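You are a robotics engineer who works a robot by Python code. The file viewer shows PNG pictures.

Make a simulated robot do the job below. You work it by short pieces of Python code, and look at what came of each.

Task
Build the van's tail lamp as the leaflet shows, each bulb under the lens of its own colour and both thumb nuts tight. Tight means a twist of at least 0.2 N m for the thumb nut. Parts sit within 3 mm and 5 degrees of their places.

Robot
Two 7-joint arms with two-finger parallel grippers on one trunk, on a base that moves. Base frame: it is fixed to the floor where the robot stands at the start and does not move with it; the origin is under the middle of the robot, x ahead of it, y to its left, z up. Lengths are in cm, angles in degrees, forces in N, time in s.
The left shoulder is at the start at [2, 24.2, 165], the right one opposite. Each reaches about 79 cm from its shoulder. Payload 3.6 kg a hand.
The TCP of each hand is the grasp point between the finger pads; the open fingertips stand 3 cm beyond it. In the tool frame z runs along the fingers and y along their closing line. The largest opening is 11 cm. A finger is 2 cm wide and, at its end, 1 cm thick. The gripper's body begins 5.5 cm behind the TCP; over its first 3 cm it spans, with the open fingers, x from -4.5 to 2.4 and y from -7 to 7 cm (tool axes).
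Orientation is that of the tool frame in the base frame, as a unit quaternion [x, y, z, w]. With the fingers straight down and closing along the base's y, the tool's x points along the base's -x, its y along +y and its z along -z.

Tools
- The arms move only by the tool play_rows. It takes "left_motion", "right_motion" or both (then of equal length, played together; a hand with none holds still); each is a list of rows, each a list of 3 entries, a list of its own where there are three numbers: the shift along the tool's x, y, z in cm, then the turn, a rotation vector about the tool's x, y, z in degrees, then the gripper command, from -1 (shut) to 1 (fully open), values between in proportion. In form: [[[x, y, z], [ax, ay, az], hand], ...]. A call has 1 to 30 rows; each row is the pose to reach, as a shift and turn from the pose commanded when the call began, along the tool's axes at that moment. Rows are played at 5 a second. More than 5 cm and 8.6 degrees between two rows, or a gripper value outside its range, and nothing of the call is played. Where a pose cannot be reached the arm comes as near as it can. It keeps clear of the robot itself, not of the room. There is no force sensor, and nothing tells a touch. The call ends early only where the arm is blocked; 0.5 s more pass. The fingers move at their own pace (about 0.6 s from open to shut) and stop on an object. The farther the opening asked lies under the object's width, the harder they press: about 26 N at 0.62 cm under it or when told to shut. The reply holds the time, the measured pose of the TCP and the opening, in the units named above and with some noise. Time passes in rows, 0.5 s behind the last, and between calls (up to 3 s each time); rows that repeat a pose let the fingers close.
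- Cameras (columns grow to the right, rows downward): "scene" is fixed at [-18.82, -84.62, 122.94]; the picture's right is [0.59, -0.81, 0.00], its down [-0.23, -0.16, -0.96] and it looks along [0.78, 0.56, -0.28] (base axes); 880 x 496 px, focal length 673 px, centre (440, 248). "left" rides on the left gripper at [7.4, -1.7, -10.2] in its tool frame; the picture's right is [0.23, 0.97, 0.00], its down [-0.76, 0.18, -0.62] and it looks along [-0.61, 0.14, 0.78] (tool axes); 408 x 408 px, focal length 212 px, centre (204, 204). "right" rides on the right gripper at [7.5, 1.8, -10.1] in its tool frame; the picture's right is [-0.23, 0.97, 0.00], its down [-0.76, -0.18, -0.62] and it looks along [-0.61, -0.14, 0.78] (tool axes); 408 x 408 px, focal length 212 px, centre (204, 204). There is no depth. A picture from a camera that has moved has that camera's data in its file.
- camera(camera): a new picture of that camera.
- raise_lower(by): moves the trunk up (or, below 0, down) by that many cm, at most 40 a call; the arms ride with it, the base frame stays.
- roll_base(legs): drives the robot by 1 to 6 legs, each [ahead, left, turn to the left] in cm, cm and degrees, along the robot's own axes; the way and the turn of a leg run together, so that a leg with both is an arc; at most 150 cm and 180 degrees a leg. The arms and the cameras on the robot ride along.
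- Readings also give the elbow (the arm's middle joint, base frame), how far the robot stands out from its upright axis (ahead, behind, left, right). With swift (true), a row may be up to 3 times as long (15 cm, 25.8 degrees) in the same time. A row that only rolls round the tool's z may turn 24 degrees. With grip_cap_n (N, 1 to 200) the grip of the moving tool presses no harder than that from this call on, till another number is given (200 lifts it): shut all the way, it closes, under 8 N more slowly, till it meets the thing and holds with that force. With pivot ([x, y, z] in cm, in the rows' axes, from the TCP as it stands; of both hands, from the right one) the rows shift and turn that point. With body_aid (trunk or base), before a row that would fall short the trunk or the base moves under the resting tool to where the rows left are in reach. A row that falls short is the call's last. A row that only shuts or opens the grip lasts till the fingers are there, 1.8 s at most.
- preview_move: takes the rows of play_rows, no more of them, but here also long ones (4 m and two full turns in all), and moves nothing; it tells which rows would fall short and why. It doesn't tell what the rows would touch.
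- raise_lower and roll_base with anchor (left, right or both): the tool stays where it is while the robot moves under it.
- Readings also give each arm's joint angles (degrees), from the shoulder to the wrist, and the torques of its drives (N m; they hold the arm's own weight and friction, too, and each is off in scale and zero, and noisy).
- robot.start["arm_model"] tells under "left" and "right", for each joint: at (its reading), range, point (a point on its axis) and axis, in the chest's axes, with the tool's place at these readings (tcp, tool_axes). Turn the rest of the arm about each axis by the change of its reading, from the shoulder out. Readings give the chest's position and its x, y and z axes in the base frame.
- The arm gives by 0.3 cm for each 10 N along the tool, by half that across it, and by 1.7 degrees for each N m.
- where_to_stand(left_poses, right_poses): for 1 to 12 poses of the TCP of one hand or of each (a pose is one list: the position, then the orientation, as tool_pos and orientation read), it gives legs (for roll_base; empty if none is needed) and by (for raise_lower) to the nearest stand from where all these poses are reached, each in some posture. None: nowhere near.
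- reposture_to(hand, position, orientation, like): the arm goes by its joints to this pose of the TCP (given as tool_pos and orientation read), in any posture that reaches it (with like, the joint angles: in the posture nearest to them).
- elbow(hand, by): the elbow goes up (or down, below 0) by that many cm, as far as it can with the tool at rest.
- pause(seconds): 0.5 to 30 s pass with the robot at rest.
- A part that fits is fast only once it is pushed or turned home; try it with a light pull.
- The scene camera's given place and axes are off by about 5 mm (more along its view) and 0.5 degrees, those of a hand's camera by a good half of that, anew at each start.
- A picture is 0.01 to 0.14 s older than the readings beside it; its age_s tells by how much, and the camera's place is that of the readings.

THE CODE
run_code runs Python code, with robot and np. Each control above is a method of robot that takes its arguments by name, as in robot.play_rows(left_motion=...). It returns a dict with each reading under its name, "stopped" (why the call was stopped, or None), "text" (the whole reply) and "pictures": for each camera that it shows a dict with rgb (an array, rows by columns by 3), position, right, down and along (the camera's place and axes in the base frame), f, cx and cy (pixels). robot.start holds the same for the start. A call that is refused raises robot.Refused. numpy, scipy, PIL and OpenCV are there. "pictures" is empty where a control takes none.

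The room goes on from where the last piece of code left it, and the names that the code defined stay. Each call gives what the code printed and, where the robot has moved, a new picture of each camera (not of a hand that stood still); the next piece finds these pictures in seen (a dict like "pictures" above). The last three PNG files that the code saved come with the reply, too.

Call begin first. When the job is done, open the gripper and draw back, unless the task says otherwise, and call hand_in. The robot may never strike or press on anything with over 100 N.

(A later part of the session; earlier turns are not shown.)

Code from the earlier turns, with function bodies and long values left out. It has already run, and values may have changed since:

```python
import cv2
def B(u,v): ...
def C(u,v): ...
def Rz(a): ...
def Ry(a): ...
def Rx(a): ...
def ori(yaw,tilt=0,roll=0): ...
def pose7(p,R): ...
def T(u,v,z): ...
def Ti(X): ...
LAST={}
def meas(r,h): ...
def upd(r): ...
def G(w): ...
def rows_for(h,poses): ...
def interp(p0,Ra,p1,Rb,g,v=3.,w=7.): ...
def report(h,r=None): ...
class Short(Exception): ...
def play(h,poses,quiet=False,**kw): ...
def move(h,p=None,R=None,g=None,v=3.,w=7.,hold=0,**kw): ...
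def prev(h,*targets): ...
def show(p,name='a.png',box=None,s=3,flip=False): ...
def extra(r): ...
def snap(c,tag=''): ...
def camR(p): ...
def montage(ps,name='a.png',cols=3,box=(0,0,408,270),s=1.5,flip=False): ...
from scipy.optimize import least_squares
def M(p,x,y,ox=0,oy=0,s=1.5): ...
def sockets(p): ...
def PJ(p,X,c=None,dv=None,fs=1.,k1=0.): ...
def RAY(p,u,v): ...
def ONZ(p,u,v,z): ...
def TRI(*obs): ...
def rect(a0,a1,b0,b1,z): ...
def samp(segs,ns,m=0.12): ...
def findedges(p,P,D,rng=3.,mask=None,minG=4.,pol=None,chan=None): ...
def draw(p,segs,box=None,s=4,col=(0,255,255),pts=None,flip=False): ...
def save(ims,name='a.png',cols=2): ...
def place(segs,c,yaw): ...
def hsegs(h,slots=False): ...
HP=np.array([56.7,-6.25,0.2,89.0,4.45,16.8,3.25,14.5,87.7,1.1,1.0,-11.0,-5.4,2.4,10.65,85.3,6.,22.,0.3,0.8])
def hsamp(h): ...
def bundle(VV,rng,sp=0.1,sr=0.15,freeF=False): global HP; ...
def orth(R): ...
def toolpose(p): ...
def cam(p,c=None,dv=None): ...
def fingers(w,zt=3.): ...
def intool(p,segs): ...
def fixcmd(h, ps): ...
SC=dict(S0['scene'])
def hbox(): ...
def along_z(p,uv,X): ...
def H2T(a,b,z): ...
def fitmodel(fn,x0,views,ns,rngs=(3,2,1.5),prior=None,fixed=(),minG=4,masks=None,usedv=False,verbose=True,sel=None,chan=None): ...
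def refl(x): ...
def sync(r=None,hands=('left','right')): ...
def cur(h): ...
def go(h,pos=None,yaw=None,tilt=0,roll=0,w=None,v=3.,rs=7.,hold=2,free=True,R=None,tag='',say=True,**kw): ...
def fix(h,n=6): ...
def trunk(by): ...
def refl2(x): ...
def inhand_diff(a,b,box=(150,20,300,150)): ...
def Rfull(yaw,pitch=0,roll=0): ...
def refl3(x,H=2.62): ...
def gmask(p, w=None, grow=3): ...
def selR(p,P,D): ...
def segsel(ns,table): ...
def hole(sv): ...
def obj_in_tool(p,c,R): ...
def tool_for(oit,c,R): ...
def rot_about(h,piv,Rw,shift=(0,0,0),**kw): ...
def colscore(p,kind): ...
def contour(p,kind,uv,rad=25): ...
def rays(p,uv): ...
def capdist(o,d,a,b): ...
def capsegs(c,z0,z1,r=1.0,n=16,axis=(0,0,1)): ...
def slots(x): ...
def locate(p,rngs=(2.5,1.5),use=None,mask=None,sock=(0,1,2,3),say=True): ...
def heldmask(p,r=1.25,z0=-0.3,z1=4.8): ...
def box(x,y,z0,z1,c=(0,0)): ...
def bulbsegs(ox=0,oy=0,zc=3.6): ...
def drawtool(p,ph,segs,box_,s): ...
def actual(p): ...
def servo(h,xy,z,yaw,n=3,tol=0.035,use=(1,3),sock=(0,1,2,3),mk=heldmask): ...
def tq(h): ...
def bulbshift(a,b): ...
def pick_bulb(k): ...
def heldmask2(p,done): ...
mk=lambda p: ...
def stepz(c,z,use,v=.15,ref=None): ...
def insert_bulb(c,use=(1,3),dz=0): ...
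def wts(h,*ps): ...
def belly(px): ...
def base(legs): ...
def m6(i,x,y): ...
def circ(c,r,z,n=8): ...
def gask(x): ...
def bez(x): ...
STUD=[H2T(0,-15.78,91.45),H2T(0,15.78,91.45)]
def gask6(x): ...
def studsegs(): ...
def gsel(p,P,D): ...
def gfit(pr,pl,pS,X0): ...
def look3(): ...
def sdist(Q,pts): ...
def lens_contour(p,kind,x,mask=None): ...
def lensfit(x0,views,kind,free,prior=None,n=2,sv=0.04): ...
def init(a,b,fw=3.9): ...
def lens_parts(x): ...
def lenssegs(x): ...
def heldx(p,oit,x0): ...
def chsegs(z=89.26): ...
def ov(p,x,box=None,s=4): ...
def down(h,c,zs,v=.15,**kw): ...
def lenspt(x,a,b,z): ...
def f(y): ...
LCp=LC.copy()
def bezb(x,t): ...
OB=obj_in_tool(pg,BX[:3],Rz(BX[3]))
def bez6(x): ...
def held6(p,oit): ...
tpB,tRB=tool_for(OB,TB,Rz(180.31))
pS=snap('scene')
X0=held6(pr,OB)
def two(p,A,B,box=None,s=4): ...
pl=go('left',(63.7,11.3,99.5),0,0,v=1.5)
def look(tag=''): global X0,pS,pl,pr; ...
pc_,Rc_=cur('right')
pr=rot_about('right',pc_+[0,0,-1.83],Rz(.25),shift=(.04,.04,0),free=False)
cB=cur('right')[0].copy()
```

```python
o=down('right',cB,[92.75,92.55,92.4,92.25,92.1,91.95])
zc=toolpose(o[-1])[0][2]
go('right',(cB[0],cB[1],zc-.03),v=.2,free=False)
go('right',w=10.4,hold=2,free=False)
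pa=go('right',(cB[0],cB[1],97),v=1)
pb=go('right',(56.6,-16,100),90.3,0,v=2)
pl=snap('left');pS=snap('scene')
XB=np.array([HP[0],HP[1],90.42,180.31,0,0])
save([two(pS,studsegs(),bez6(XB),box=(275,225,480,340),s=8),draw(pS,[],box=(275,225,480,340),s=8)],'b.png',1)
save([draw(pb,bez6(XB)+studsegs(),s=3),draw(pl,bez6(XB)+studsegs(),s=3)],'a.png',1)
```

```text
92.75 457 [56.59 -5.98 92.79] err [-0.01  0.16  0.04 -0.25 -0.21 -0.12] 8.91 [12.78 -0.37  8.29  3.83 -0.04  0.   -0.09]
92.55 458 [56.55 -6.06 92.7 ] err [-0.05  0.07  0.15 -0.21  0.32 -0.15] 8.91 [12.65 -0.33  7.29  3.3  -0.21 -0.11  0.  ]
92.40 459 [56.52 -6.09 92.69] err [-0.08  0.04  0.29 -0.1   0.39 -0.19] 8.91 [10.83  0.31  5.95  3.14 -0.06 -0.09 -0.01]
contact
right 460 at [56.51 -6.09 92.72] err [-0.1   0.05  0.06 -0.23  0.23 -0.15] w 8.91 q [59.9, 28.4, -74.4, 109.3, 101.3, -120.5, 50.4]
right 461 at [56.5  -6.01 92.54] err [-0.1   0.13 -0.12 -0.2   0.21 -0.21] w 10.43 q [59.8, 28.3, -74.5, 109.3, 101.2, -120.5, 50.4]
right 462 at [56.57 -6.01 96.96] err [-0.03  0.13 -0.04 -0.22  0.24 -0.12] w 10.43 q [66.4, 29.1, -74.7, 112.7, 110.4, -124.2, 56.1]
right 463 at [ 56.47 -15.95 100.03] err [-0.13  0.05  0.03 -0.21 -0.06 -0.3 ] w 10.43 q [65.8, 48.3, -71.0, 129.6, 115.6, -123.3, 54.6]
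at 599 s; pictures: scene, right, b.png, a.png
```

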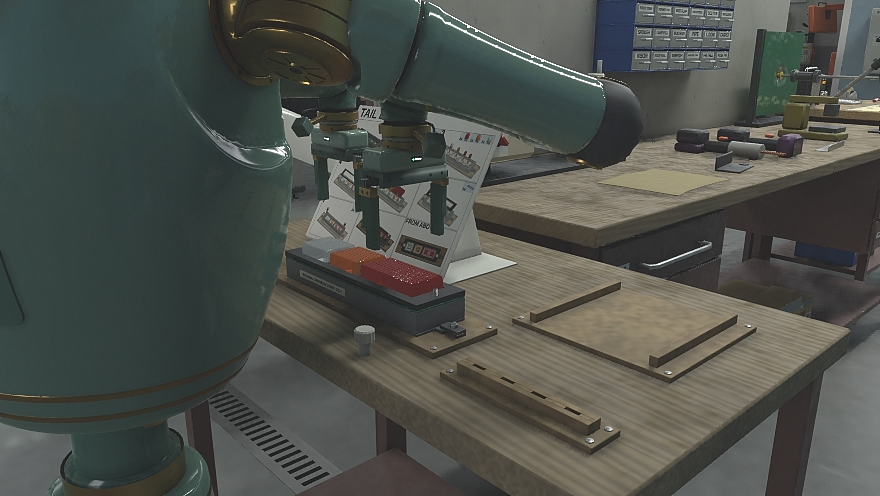

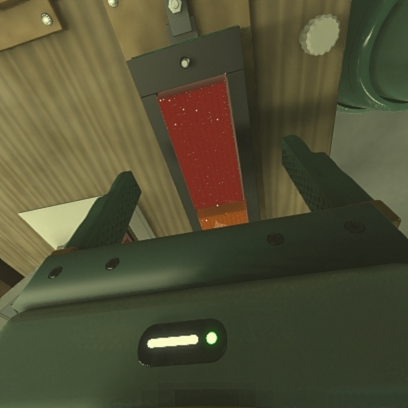

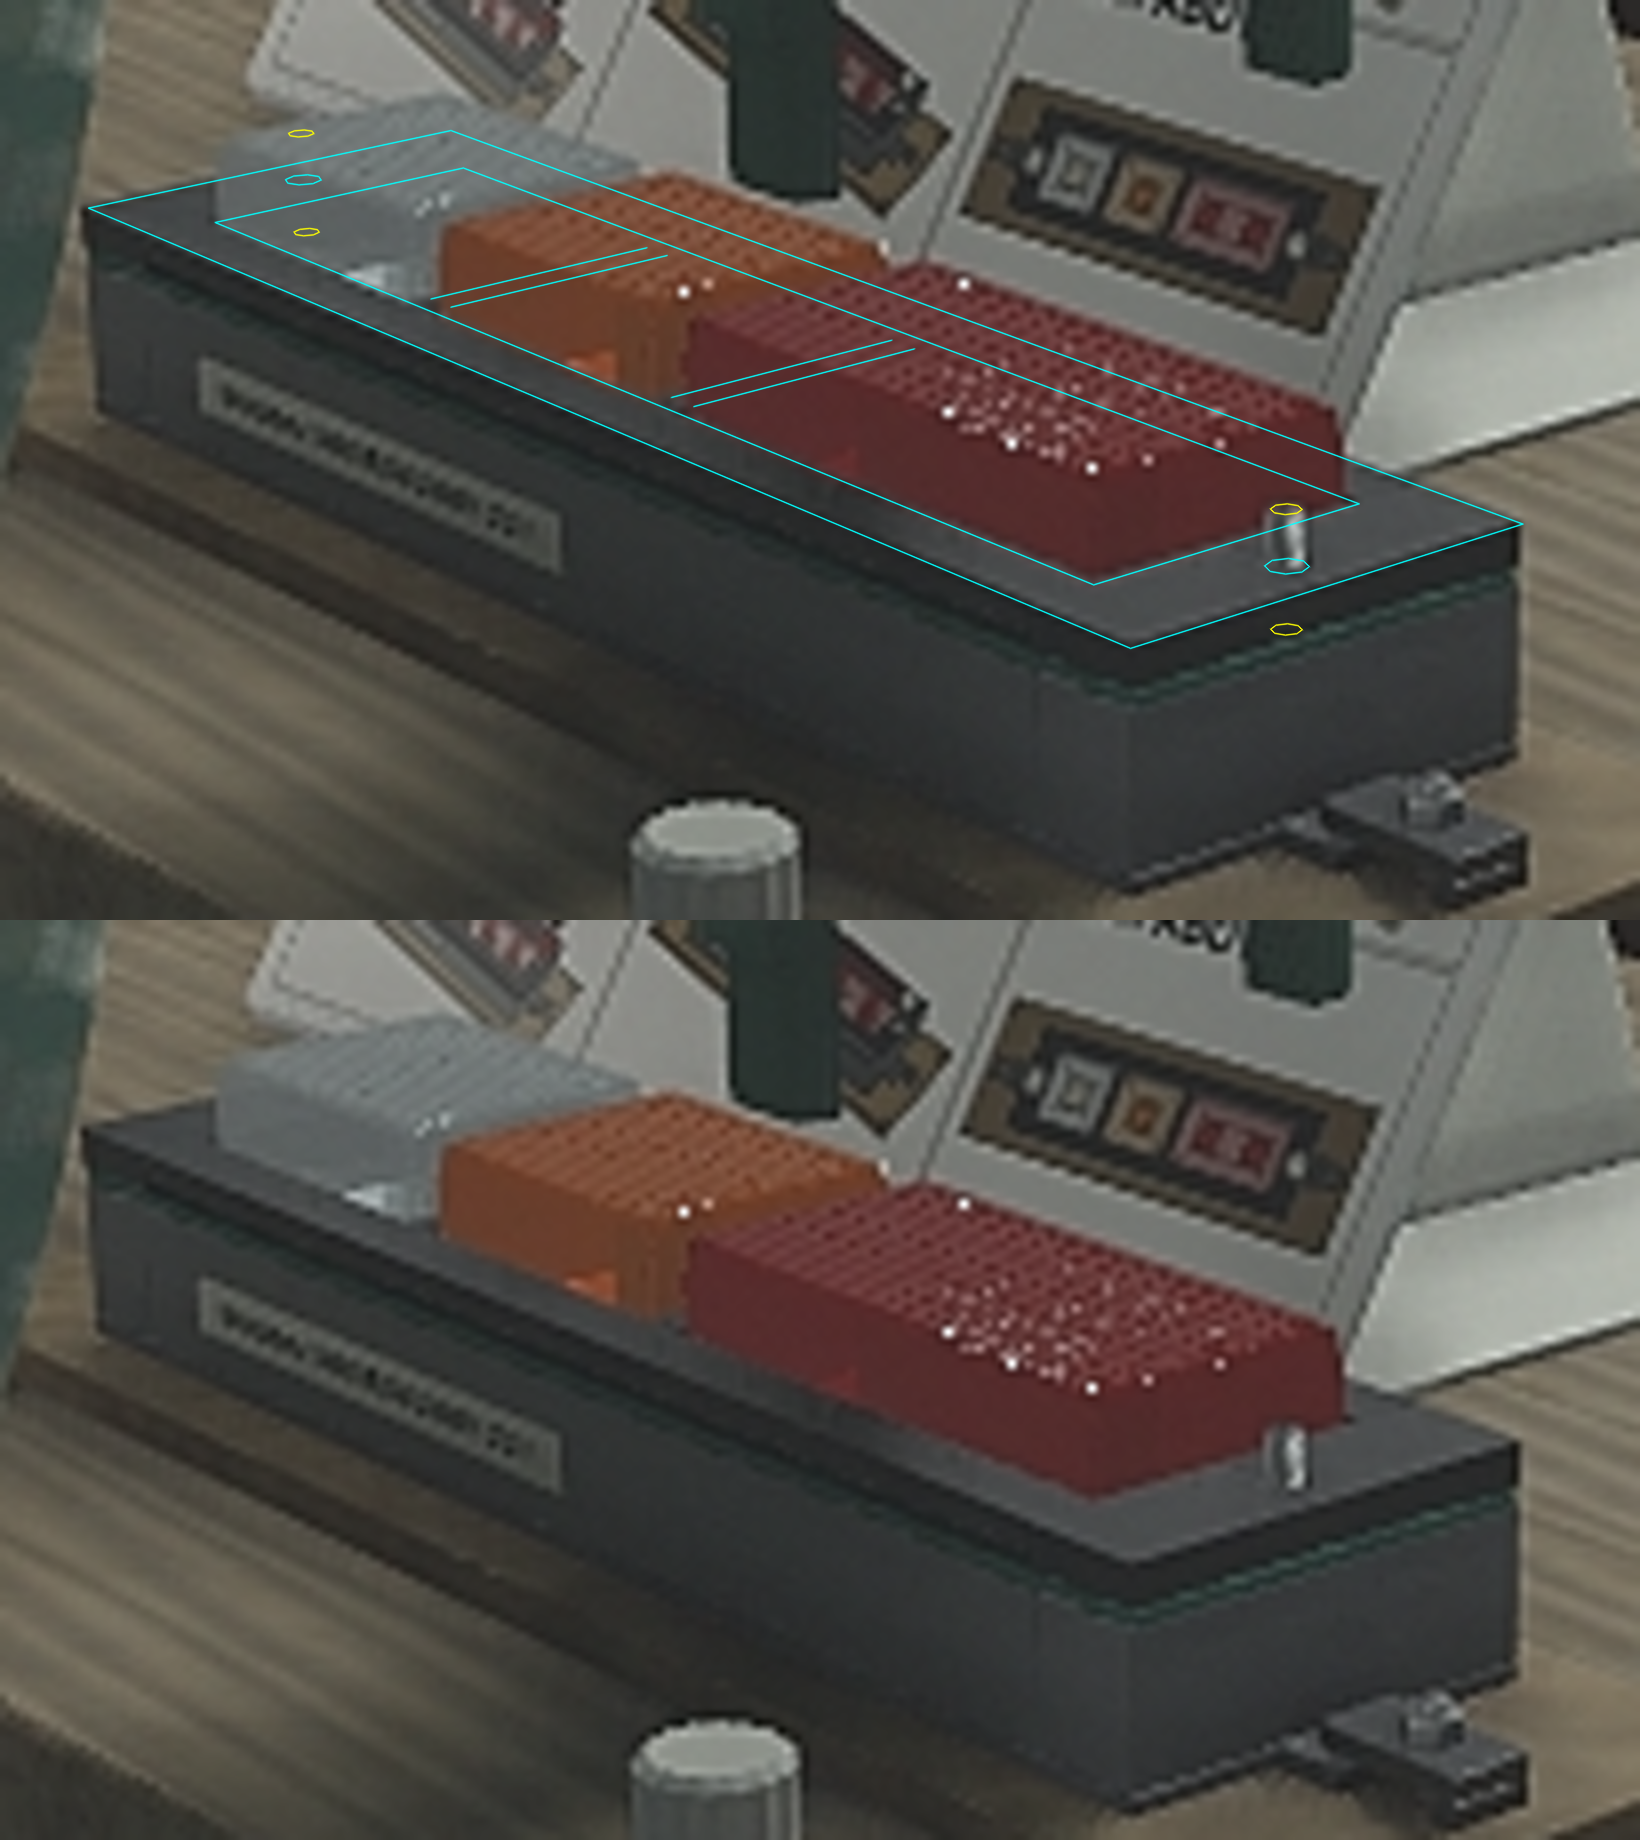

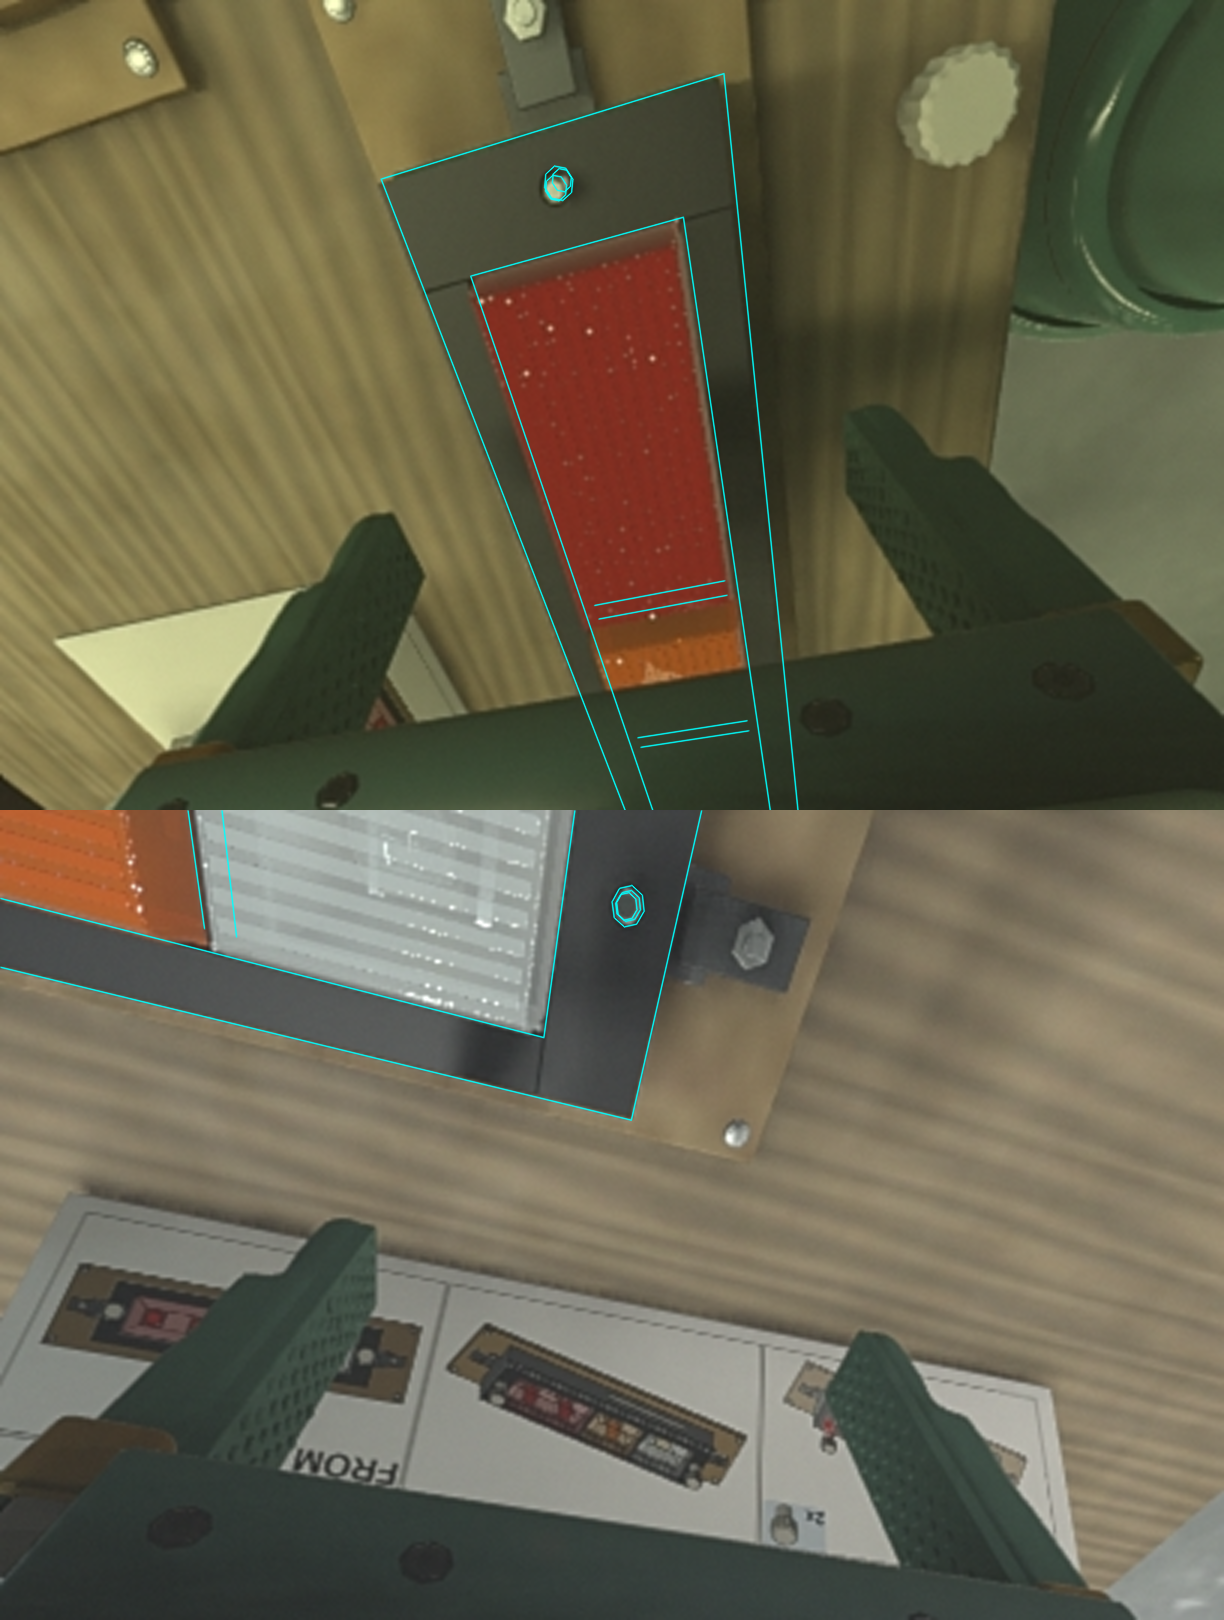

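```python
go('left',(56,16,101),0,0,w=6)
l1=go('left',(48,16,98),0,0);l2=go('left',(46,17,97),-60,0,rs=8);l3=go('left',(45.6,15.5,94),-60,0)
print(Ti(LAST['left_elbow']))
go('right',(52,-22,100),90,0,w=6)
r1=go('right',(46,-21,97),90,0);r2=go('right',(45.7,-20.4,94),90,0)
print(Ti(LAST['right_elbow']))
def nutsegs(x):
    u,v,z0,H,hh,rh,rs=x[:7]
    def ci(r,z,n=16): return [((u+r*np.cos(a),v+r*np.sin(a),z),(u+r*np.cos(a+2*np.pi/n),v+r*np.sin(a+2*np.pi/n),z)) for a in np.arange(n)*2*np.pi/n]
    return ci(rh,z0+H)+ci(rh,z0+H-hh)+ci(rs,z0)
NR=np.array([45.7,-20.4,85.06,3.5,1.7,1.28,.75]);NL=np.array([45.6,15.5,85.06,3.5,1.7,1.28,.75])
def around(p,c,r): 
    q=np.round(PJ(p,c)).astype(int);return (max(q[0]-r,0),max(q[1]-r,0),q[0]+r,q[1]+r)
def nview(p,N,r=30,s=8,ovl=True): return draw(p,nutsegs(N) if ovl else [],box=around(p,N[:3]+[0,0,1.9],r),s=s)
save([nview(p,NL) for p in(l1,l2,l3)]+[nview(SC,NL,20,12)]+[nview(p,NR) for p in(r1,r2,pb)]+[nview(SC,NR,20,12)]+[nview(p,NL,ovl=False) for p in(l1,l2,l3)]+[nview(SC,NL,20,12,False)]+[nview(p,NR,ovl=False) for p in(r1,r2,pb)]+[nview(SC,NR,20,12,False)],'a.png',4)
```

```text
left 466 at [ 56.18  15.87 100.91] err [ 0.18 -0.13 -0.09  0.02 -0.14 -0.27] w 6.19 q [79.6, 26.7, -78.6, 94.2, 115.3, -116.6, 79.3]
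left 467 at [48.04 16.06 97.91] err [ 0.04  0.06 -0.09 -0.03 -0.06 -0.19] w 5.93 q [73.4, 37.6, -80.1, 113.1, 110.3, -113.9, 85.9]
left 468 at [46.17 16.99 97.  ] err [ 0.17 -0.01 -0.   -0.2  -0.19 -0.  ] w 5.93 q [66.3, 40.7, -73.7, 117.1, 109.3, -118.8, 27.3]
left 469 at [45.69 15.5  94.08] err [ 0.09  0.    0.08 -0.26 -0.18  0.14] w 5.93 q [62.3, 38.8, -75.2, 116.7, 103.2, -116.4, 27.4]
[ 24.49  35.16 111.85]
!! None ['right hand out of reach, approached as far as the arm can: row 3 (row 3: joint 4 at its end (1 is at the shoulder); short by 0.3 cm and 0.0 degrees)']
right T [ 52.12 -21.59  99.94] err [ 0.12  0.41 -0.06] rot [-0.41  0.04 -0.57] w 6.03 q [62.8, 59.4, -71.5, 143.9, 113.5, -120.1, 57.3]
Traceback (most recent call last):
  File "code112", line 4, in <module>
    go('right',(52,-22,100),90,0,w=6)
    ~~^^^^^^^^^^^^^^^^^^^^^^^^^^^^^^^
  File "code24", line 10, in go
    move(h,None if pos is None else T(*pos),R,None if w is None else G(w),v,rs,hold,quiet=True,**kw)
    ~~~~^^^^^^^^^^^^^^^^^^^^^^^^^^^^^^^^^^^^^^^^^^^^^^^^^^^^^^^^^^^^^^^^^^^^^^^^^^^^^^^^^^^^^^^^^^^^
  File "code6", line 44, in move
    return play(h,ps,**kw)
  File "code6", line 36, in play
    print('!!',r['stopped'],ex);report(h);sync(r,[h]);raise Short()
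                                                      ^^^^^^^^^^^^^
Short
at 606 s; pictures: scene, right, left
```

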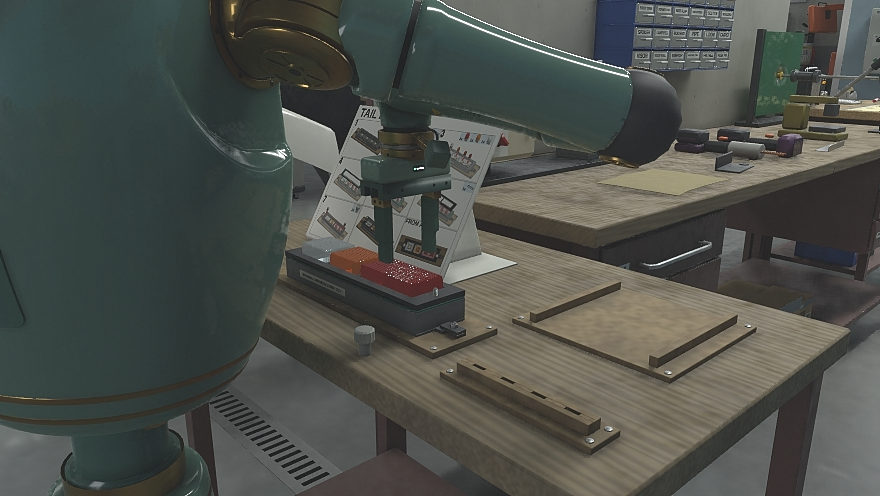

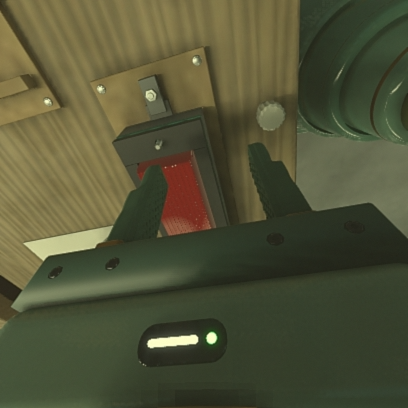

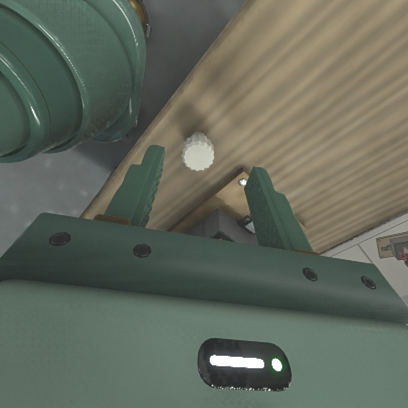

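```python
go('left',(45.6,15.5,101),-60,0)
base([[-1.7,8.6,0],[0,0,-25]])
go('right',(48,-22,100),90,0,w=6)
r1=go('right',(46,-21,97),90,0);r2=go('right',(45.7,-20.4,94),90,0)
print(Ti(LAST['right_elbow']))
def nutsegs(x):
    u,v,z0,H,hh,rh,rs=x[:7]
    def ci(r,z,n=16): return [((u+r*np.cos(a),v+r*np.sin(a),z),(u+r*np.cos(a+2*np.pi/n),v+r*np.sin(a+2*np.pi/n),z)) for a in np.arange(n)*2*np.pi/n]
    return ci(rh,z0+H)+ci(rh,z0+H-hh)+ci(rs,z0)
NR=np.array([45.7,-20.4,85.06,3.5,1.7,1.28,.75]);NL=np.array([45.6,15.5,85.06,3.5,1.7,1.28,.75])
def around(p,c,r): 
    q=np.round(PJ(p,c)).astype(int);return (max(q[0]-r,0),max(q[1]-r,0),q[0]+r,q[1]+r)
def nview(p,N,r=30,s=8,ovl=True): return draw(p,nutsegs(N) if ovl else [],box=around(p,N[:3]+[0,0,1.9],r),s=s)
save([nview(p,NL) for p in(l1,l2,l3)]+[nview(SC,NL,20,12)]+[nview(p,NR) for p in(r1,r2,pb)]+[nview(SC,NR,20,12)]+[nview(p,NL,ovl=False) for p in(l1,l2,l3)]+[nview(SC,NL,20,12,False)]+[nview(p,NR,ovl=False) for p in(r1,r2,pb)]+[nview(SC,NR,20,12,False)],'a.png',4)
```

```text
left 470 at [ 45.8   15.46 100.95] err [ 0.2  -0.04 -0.05  0.23 -0.04 -0.41] w 5.93 q [73.2, 39.6, -75.4, 120.4, 117.6, -122.4, 34.6]
[] None base [11.96 -6.81  0.  ] 0.0 chest [ 14.96  -6.91 125.69]
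left [ 50.36   7.65 101.02] [73.2, 39.5, -75.4, 120.3, 117.6, -122.4, 34.5] [ 41.3   34.86 116.27]
right [ 40.33 -28.81  99.91] [62.5, 59.3, -71.5, 143.8, 113.1, -120.0, 57.0] [ 32.83 -57.06 116.5 ]
right 471 at [ 47.82 -21.9  100.05] err [-0.18  0.1   0.05 -0.09 -0.17 -0.01] w 6.03 q [67.2, 40.6, -71.9, 125.3, 116.6, -126.2, 34.1]
right 472 at [ 45.97 -20.91  97.16] err [-0.03  0.09  0.16 -0.16 -0.31 -0.11] w 6.03 q [61.4, 39.3, -72.9, 127.1, 110.0, -125.6, 35.9]
right 473 at [ 45.72 -20.31  93.98] err [ 0.02  0.09 -0.02 -0.08 -0.16 -0.15] w 6.03 q [56.5, 37.9, -73.5, 124.8, 102.9, -123.3, 32.9]
[ 38.32 -48.02 109.96]
at 613 s; pictures: scene, right, left, a.png
```

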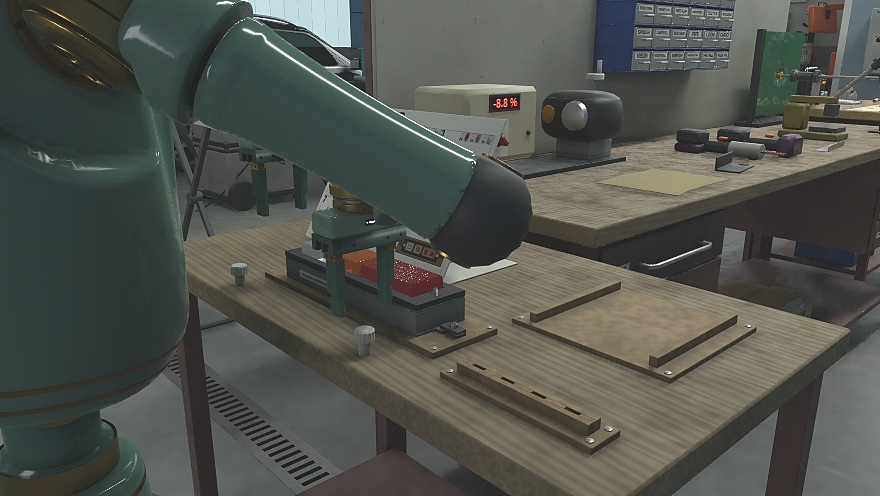

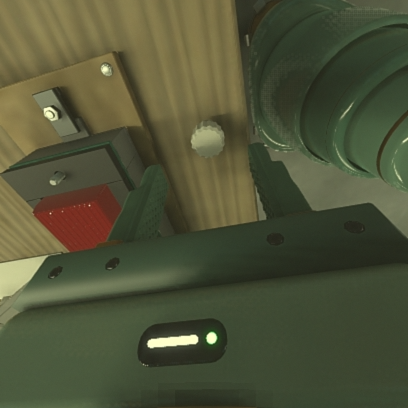

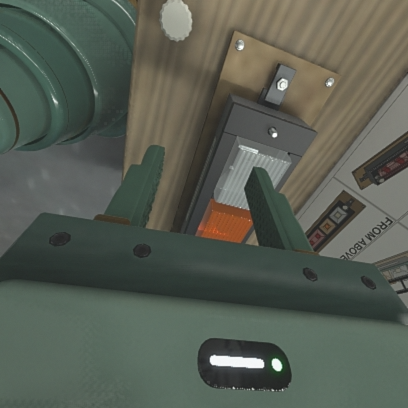

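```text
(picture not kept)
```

```python
def nut_parts(x):
    u,v,z0,H,hh,rh,rs=x[:7];a=np.arange(32)*2*np.pi/32
    ci=lambda r,z:np.c_[r*np.cos(a),r*np.sin(a),np.full(32,z)]
    head=np.vstack([ci(rh-.12,H),ci(rh,H-.12),ci(rh,H-hh)]);sh=np.vstack([ci(rs,H-hh),ci(rs,.08),ci(rs-.08,0)])
    R=Rx(x[7])@Ry(x[8]) if len(x)>7 else np.eye(3)
    return head@R.T+[u,v,z0],sh@R.T+[u,v,z0]
def nut_contour(p,x):
    im=p['rgb'].astype(float);im=cv2.GaussianBlur(im,(0,0),.5)
    sc_=(im[...,2]-im[...,0])/(im[...,0]+im[...,2]+10)
    Q=np.vstack([PJ(p,q) for q in nut_parts(x)]);H,W=sc_.shape
    hull=np.zeros((H,W),np.uint8);cv2.fillConvexPoly(hull,cv2.convexHull(np.round(Q-.5).astype(np.int32)),1)
    k=21 if p['cam']!='scene' else 9
    ring=cv2.dilate(hull,np.ones((k,k),np.uint8))
    inner=np.percentile(sc_[cv2.erode(hull,np.ones((5,5),np.uint8))>0],40);outer=np.median(sc_[(ring>0)&(cv2.dilate(hull,np.ones((k-4,k-4),np.uint8))==0)])
    big=cv2.resize(sc_,None,fx=4,fy=4,interpolation=cv2.INTER_LINEAR)
    m=((big>(inner+outer)/2)&(cv2.resize(ring,None,fx=4,fy=4,interpolation=cv2.INTER_NEAREST)>0)).astype(np.uint8)
    m=cv2.morphologyEx(m,cv2.MORPH_OPEN,np.ones((5,5),np.uint8))
    c=max(cv2.findContours(m,cv2.RETR_EXTERNAL,cv2.CHAIN_APPROX_NONE)[0],key=cv2.contourArea)[::5,0]
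    return (c+.5)/4
def nutfit(x0,views,free,n=3,sv=.05):
    x=np.array(x0,float)
    for it in range(n):
        cs=[nut_contour(p,x) for p in views]
        def f(y):
            xx=x.copy();xx[free]=y[:len(free)];b,fl=nut_parts(xx);out=[];dvs=y[len(free):].reshape(-1,3)
            for p,c,d in zip(views,cs,dvs):
                out.append(np.minimum(sdist(PJ(p,b-d),c),sdist(PJ(p,fl-d),c))/.5)
            e=np.concatenate(out);e=np.sign(e)*np.sqrt(np.log1p(e**2))*.4
            return np.r_[e,dvs.ravel()/sv]
        s=least_squares(f,np.r_[x[free],np.zeros(3*len(views))]);x[free]=s.x[:len(free)]
    print('nut',x,s.x[len(free):].reshape(-1,3));nutfit.cs=cs;return x
NR=np.array([45.5,-21.1,85.06,3.5,1.6,1.35,.8]);NL=np.array([45.15,14.85,85.06,3.5,1.6,1.35,.8])
pS=snap('scene');l4=snap('left')
NR=nutfit(NR,[r1,r2,pb,SC,pS],[0,1,3,4,5,6]);NL=nutfit(NL,[l1,l2,l3,pS,l4],[0,1,3,4,5,6])
save([nview(p,NL) for p in(l1,l2,l3)]+[nview(pS,NL,20,12)]+[nview(p,NR) for p in(r1,r2,pb)]+[nview(SC,NR,20,12)],'a.png',4)
```

```text
nut [ 45.43 -20.99  85.06   3.31   1.41   1.32   0.81] [[ 0.    0.03  0.01]
 [ 0.02  0.03  0.02]
 [-0.08 -0.02  0.03]
 [ 0.03 -0.02 -0.01]
 [ 0.03 -0.02 -0.01]]
nut [45.41 14.7  85.06  3.28  1.35  1.32  0.86] [[ 0.05 -0.02  0.01]
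 [ 0.01 -0.01  0.01]
 [-0.   -0.02  0.01]
 [ 0.02 -0.01 -0.01]
 [-0.07  0.06  0.01]]
at 613 s; pictures: a.png
```

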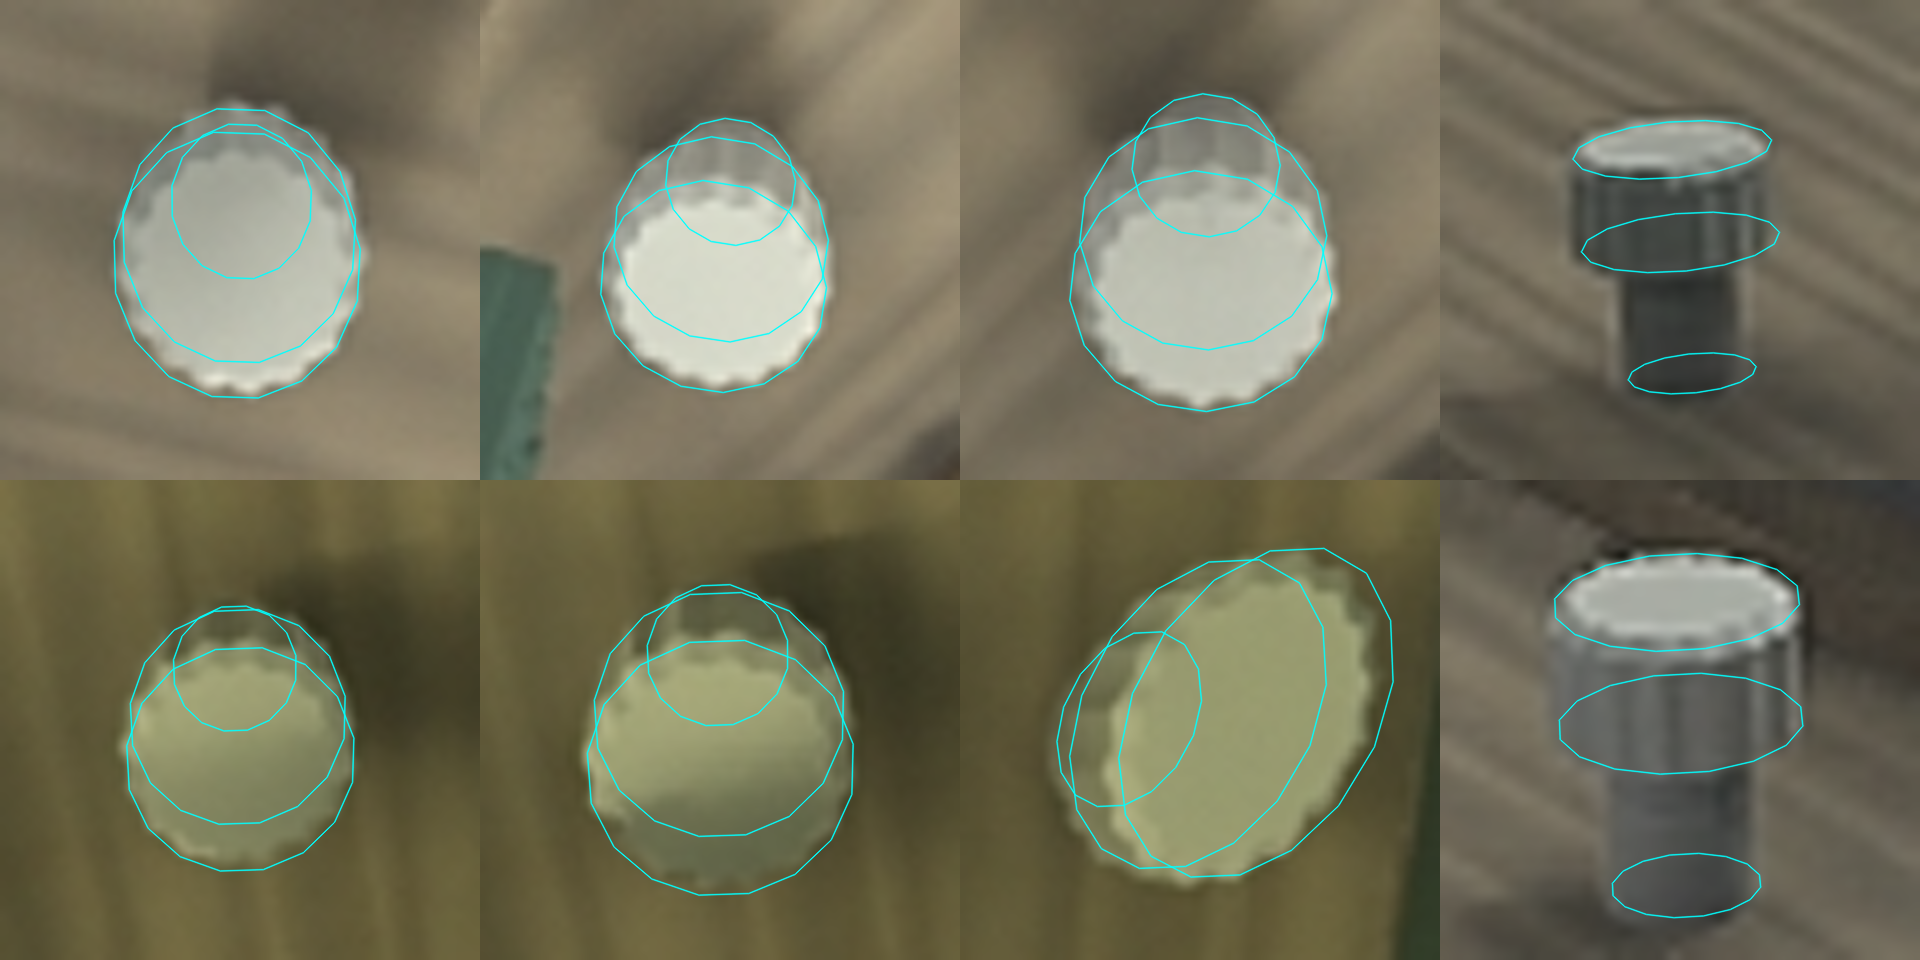

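```python
NR[3:]=NL[3:]=[3.3,1.4,1.32,.82]
p=go('right',(NR[0],NR[1],92),90,0,w=4.4,v=1)
p=go('right',(NR[0],NR[1],91),90,0,v=.5)
fix('right',2)
pa=go('right',(NR[0],NR[1],90.16),90,0,v=.4)
x=nutfit(NR,[pa],[0,1],sv=.001);print('nut in tool',obj_in_tool(pa,x[:3],np.eye(3))[0])
save([nview(pa,x,45,8),nview(pa,x,45,8,False)],'a.png',2)
```

```text
right 476 at [ 45.43 -20.89  92.09] err [-0.    0.1   0.09 -0.08 -0.2  -0.13] w 4.43 q [52.2, 38.6, -72.0, 124.1, 98.8, -122.3, 29.8]
right 477 at [ 45.43 -20.92  91.04] err [ 0.01  0.07  0.04 -0.07 -0.22 -0.05] w 4.43 q [50.6, 38.4, -72.1, 123.1, 96.3, -121.0, 28.2]
fix right [ 0.    0.09  0.06 -0.07 -0.21 -0.09]
right 478 at [ 45.43 -21.    90.15] err [-0.   -0.01 -0.01  0.24  0.19 -0.07] w 4.43 q [49.2, 38.5, -71.6, 121.9, 94.6, -119.5, 25.9]
nut [ 45.35 -21.04  85.06   3.3    1.4    1.32   0.82] [[ 0. -0.  0.]]
nut in tool [0.06 0.06 5.09]
at 616 s; pictures: scene, right, a.png
```

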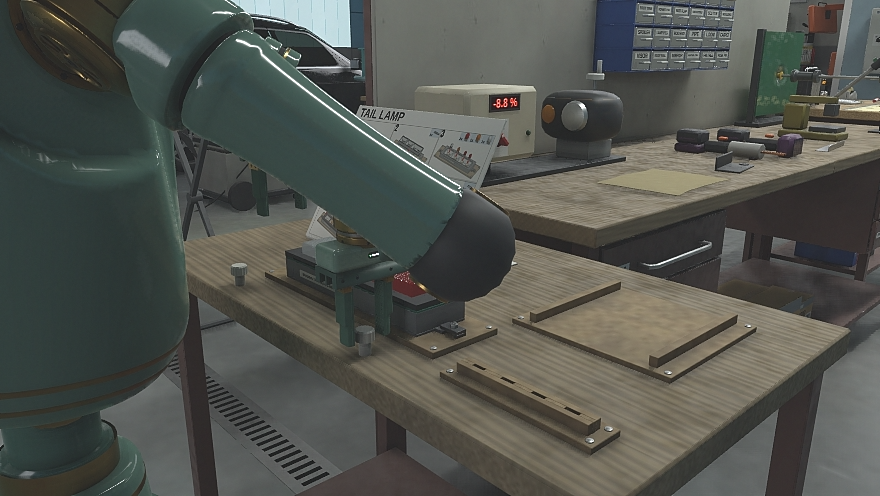

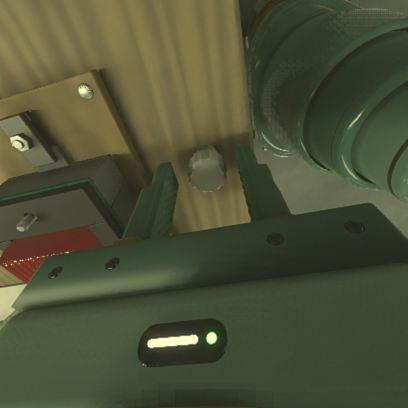

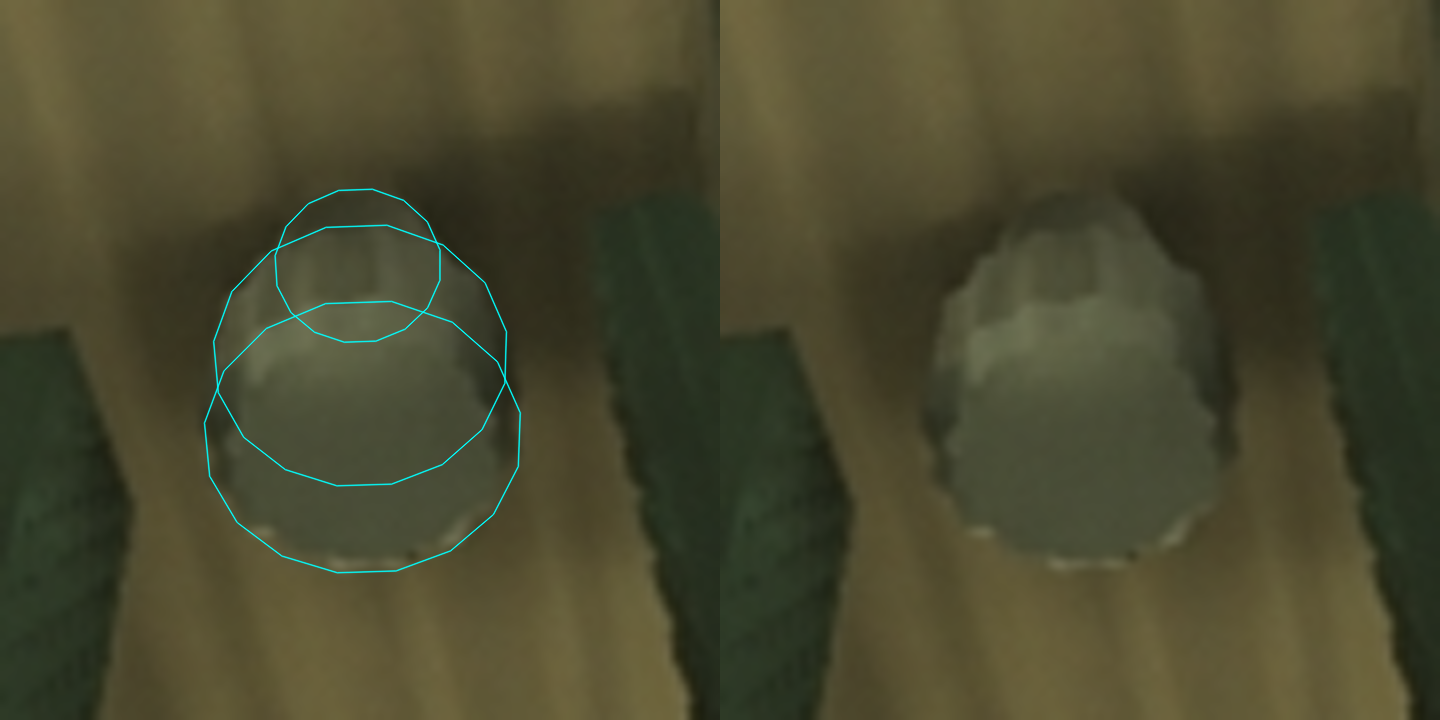

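```python
p=go('right',(NR[0]-.03,NR[1]-.04,90.16),w=3.2,hold=1)
pg=go('right',w=0,hold=4,free=False,grip_cap_n=18);print(tq('right'))
pm=go('right',(NR[0],NR[1],90.7),v=.3,free=False)
pu=go('right',(NR[0],NR[1],99),v=1.5,free=False)
r=upd(robot.elbow(hand='right',by=8));print(extra(r),Ti(r['right_elbow']),r['right_joint angles'])
x=nutfit(NR,[pg],[0,1],sv=.001);ON=obj_in_tool(pg,x[:3],np.eye(3));print('nut in tool',ON[0])
def heldnut(p,on):
    t,R=toolpose(p);x=np.r_[t+R@on[0],NR[3:7]];return x
x=nutfit(heldnut(pu,ON),[pu],[0,1],sv=.001);print('nut in tool',obj_in_tool(pu,x[:3],np.eye(3))[0])
p1=go('right',(STUD[0][0],STUD[0][1],99),90,0,v=2)
p2=go('right',(STUD[0][0],STUD[0][1],97.3),90,0,v=.7)
pS=snap('scene')
bn=(160,100,260,210)
save([nview(pg,heldnut(pg,ON),45,7),nview(pu,heldnut(pu,ON),45,7),two(p1,studsegs(),nutsegs(heldnut(p1,ON)),box=bn,s=7),two(p2,studsegs(),nutsegs(heldnut(p2,ON)),box=bn,s=7)],'a.png',2)
save([two(pS,studsegs(),nutsegs(heldnut(p2,ON)),box=(405,245,470,310),s=12),draw(pS,[],box=(405,245,470,310),s=12)],'b.png',2)
```

```text
right 479 at [ 45.43 -21.07  90.19] err [ 0.03 -0.03  0.03  0.31  0.31 -0.01] w 3.23 q [49.3, 38.5, -71.6, 121.9, 94.8, -119.5, 25.9]
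right 480 at [ 45.41 -21.07  90.17] err [ 0.02 -0.03  0.01 -0.04  0.01 -0.11] w 2.5 q [49.4, 38.4, -71.9, 122.0, 94.6, -119.8, 26.4]
[10.47  1.53  7.01  3.62 -0.17 -0.13 -0.06]
right 481 at [ 45.49 -20.95  90.81] err [ 0.06  0.04  0.11  0.   -0.01  0.01] w 2.5 q [50.3, 38.6, -72.1, 122.8, 95.7, -120.4, 27.4]
right 482 at [ 45.46 -21.06  99.1 ] err [ 0.03 -0.07  0.1  -0.   -0.09 -0.08] w 2.5 q [64.9, 40.0, -73.2, 129.4, 114.7, -126.8, 39.0]
[] [ 41.82 -49.49 120.9 ] [85.2, 41.5, -95.4, 129.1, 108.9, -103.0, 30.6]
nut [ 45.4  -21.1   85.06   3.3    1.4    1.32   0.82] [[ 0. -0.  0.]]
nut in tool [0.02 0.01 5.11]
nut [ 45.48 -21.1   93.99   3.3    1.4    1.32   0.82] [[ 0. -0.  0.]]
nut in tool [ 0.04 -0.01  5.11]
right 483 at [ 56.64 -22.03  98.95] err [-0.04 -0.05 -0.05  0.13  0.19 -0.02] w 2.5 q [84.7, 37.1, -90.6, 104.5, 112.5, -103.0, 10.1]
right 484 at [ 56.77 -21.97  97.23] err [ 0.09  0.01 -0.07  0.11  0.16 -0.01] w 2.5 q [82.6, 36.6, -90.9, 103.4, 109.8, -101.5, 9.0]
at 625 s; pictures: scene, right, a.png, b.png
```

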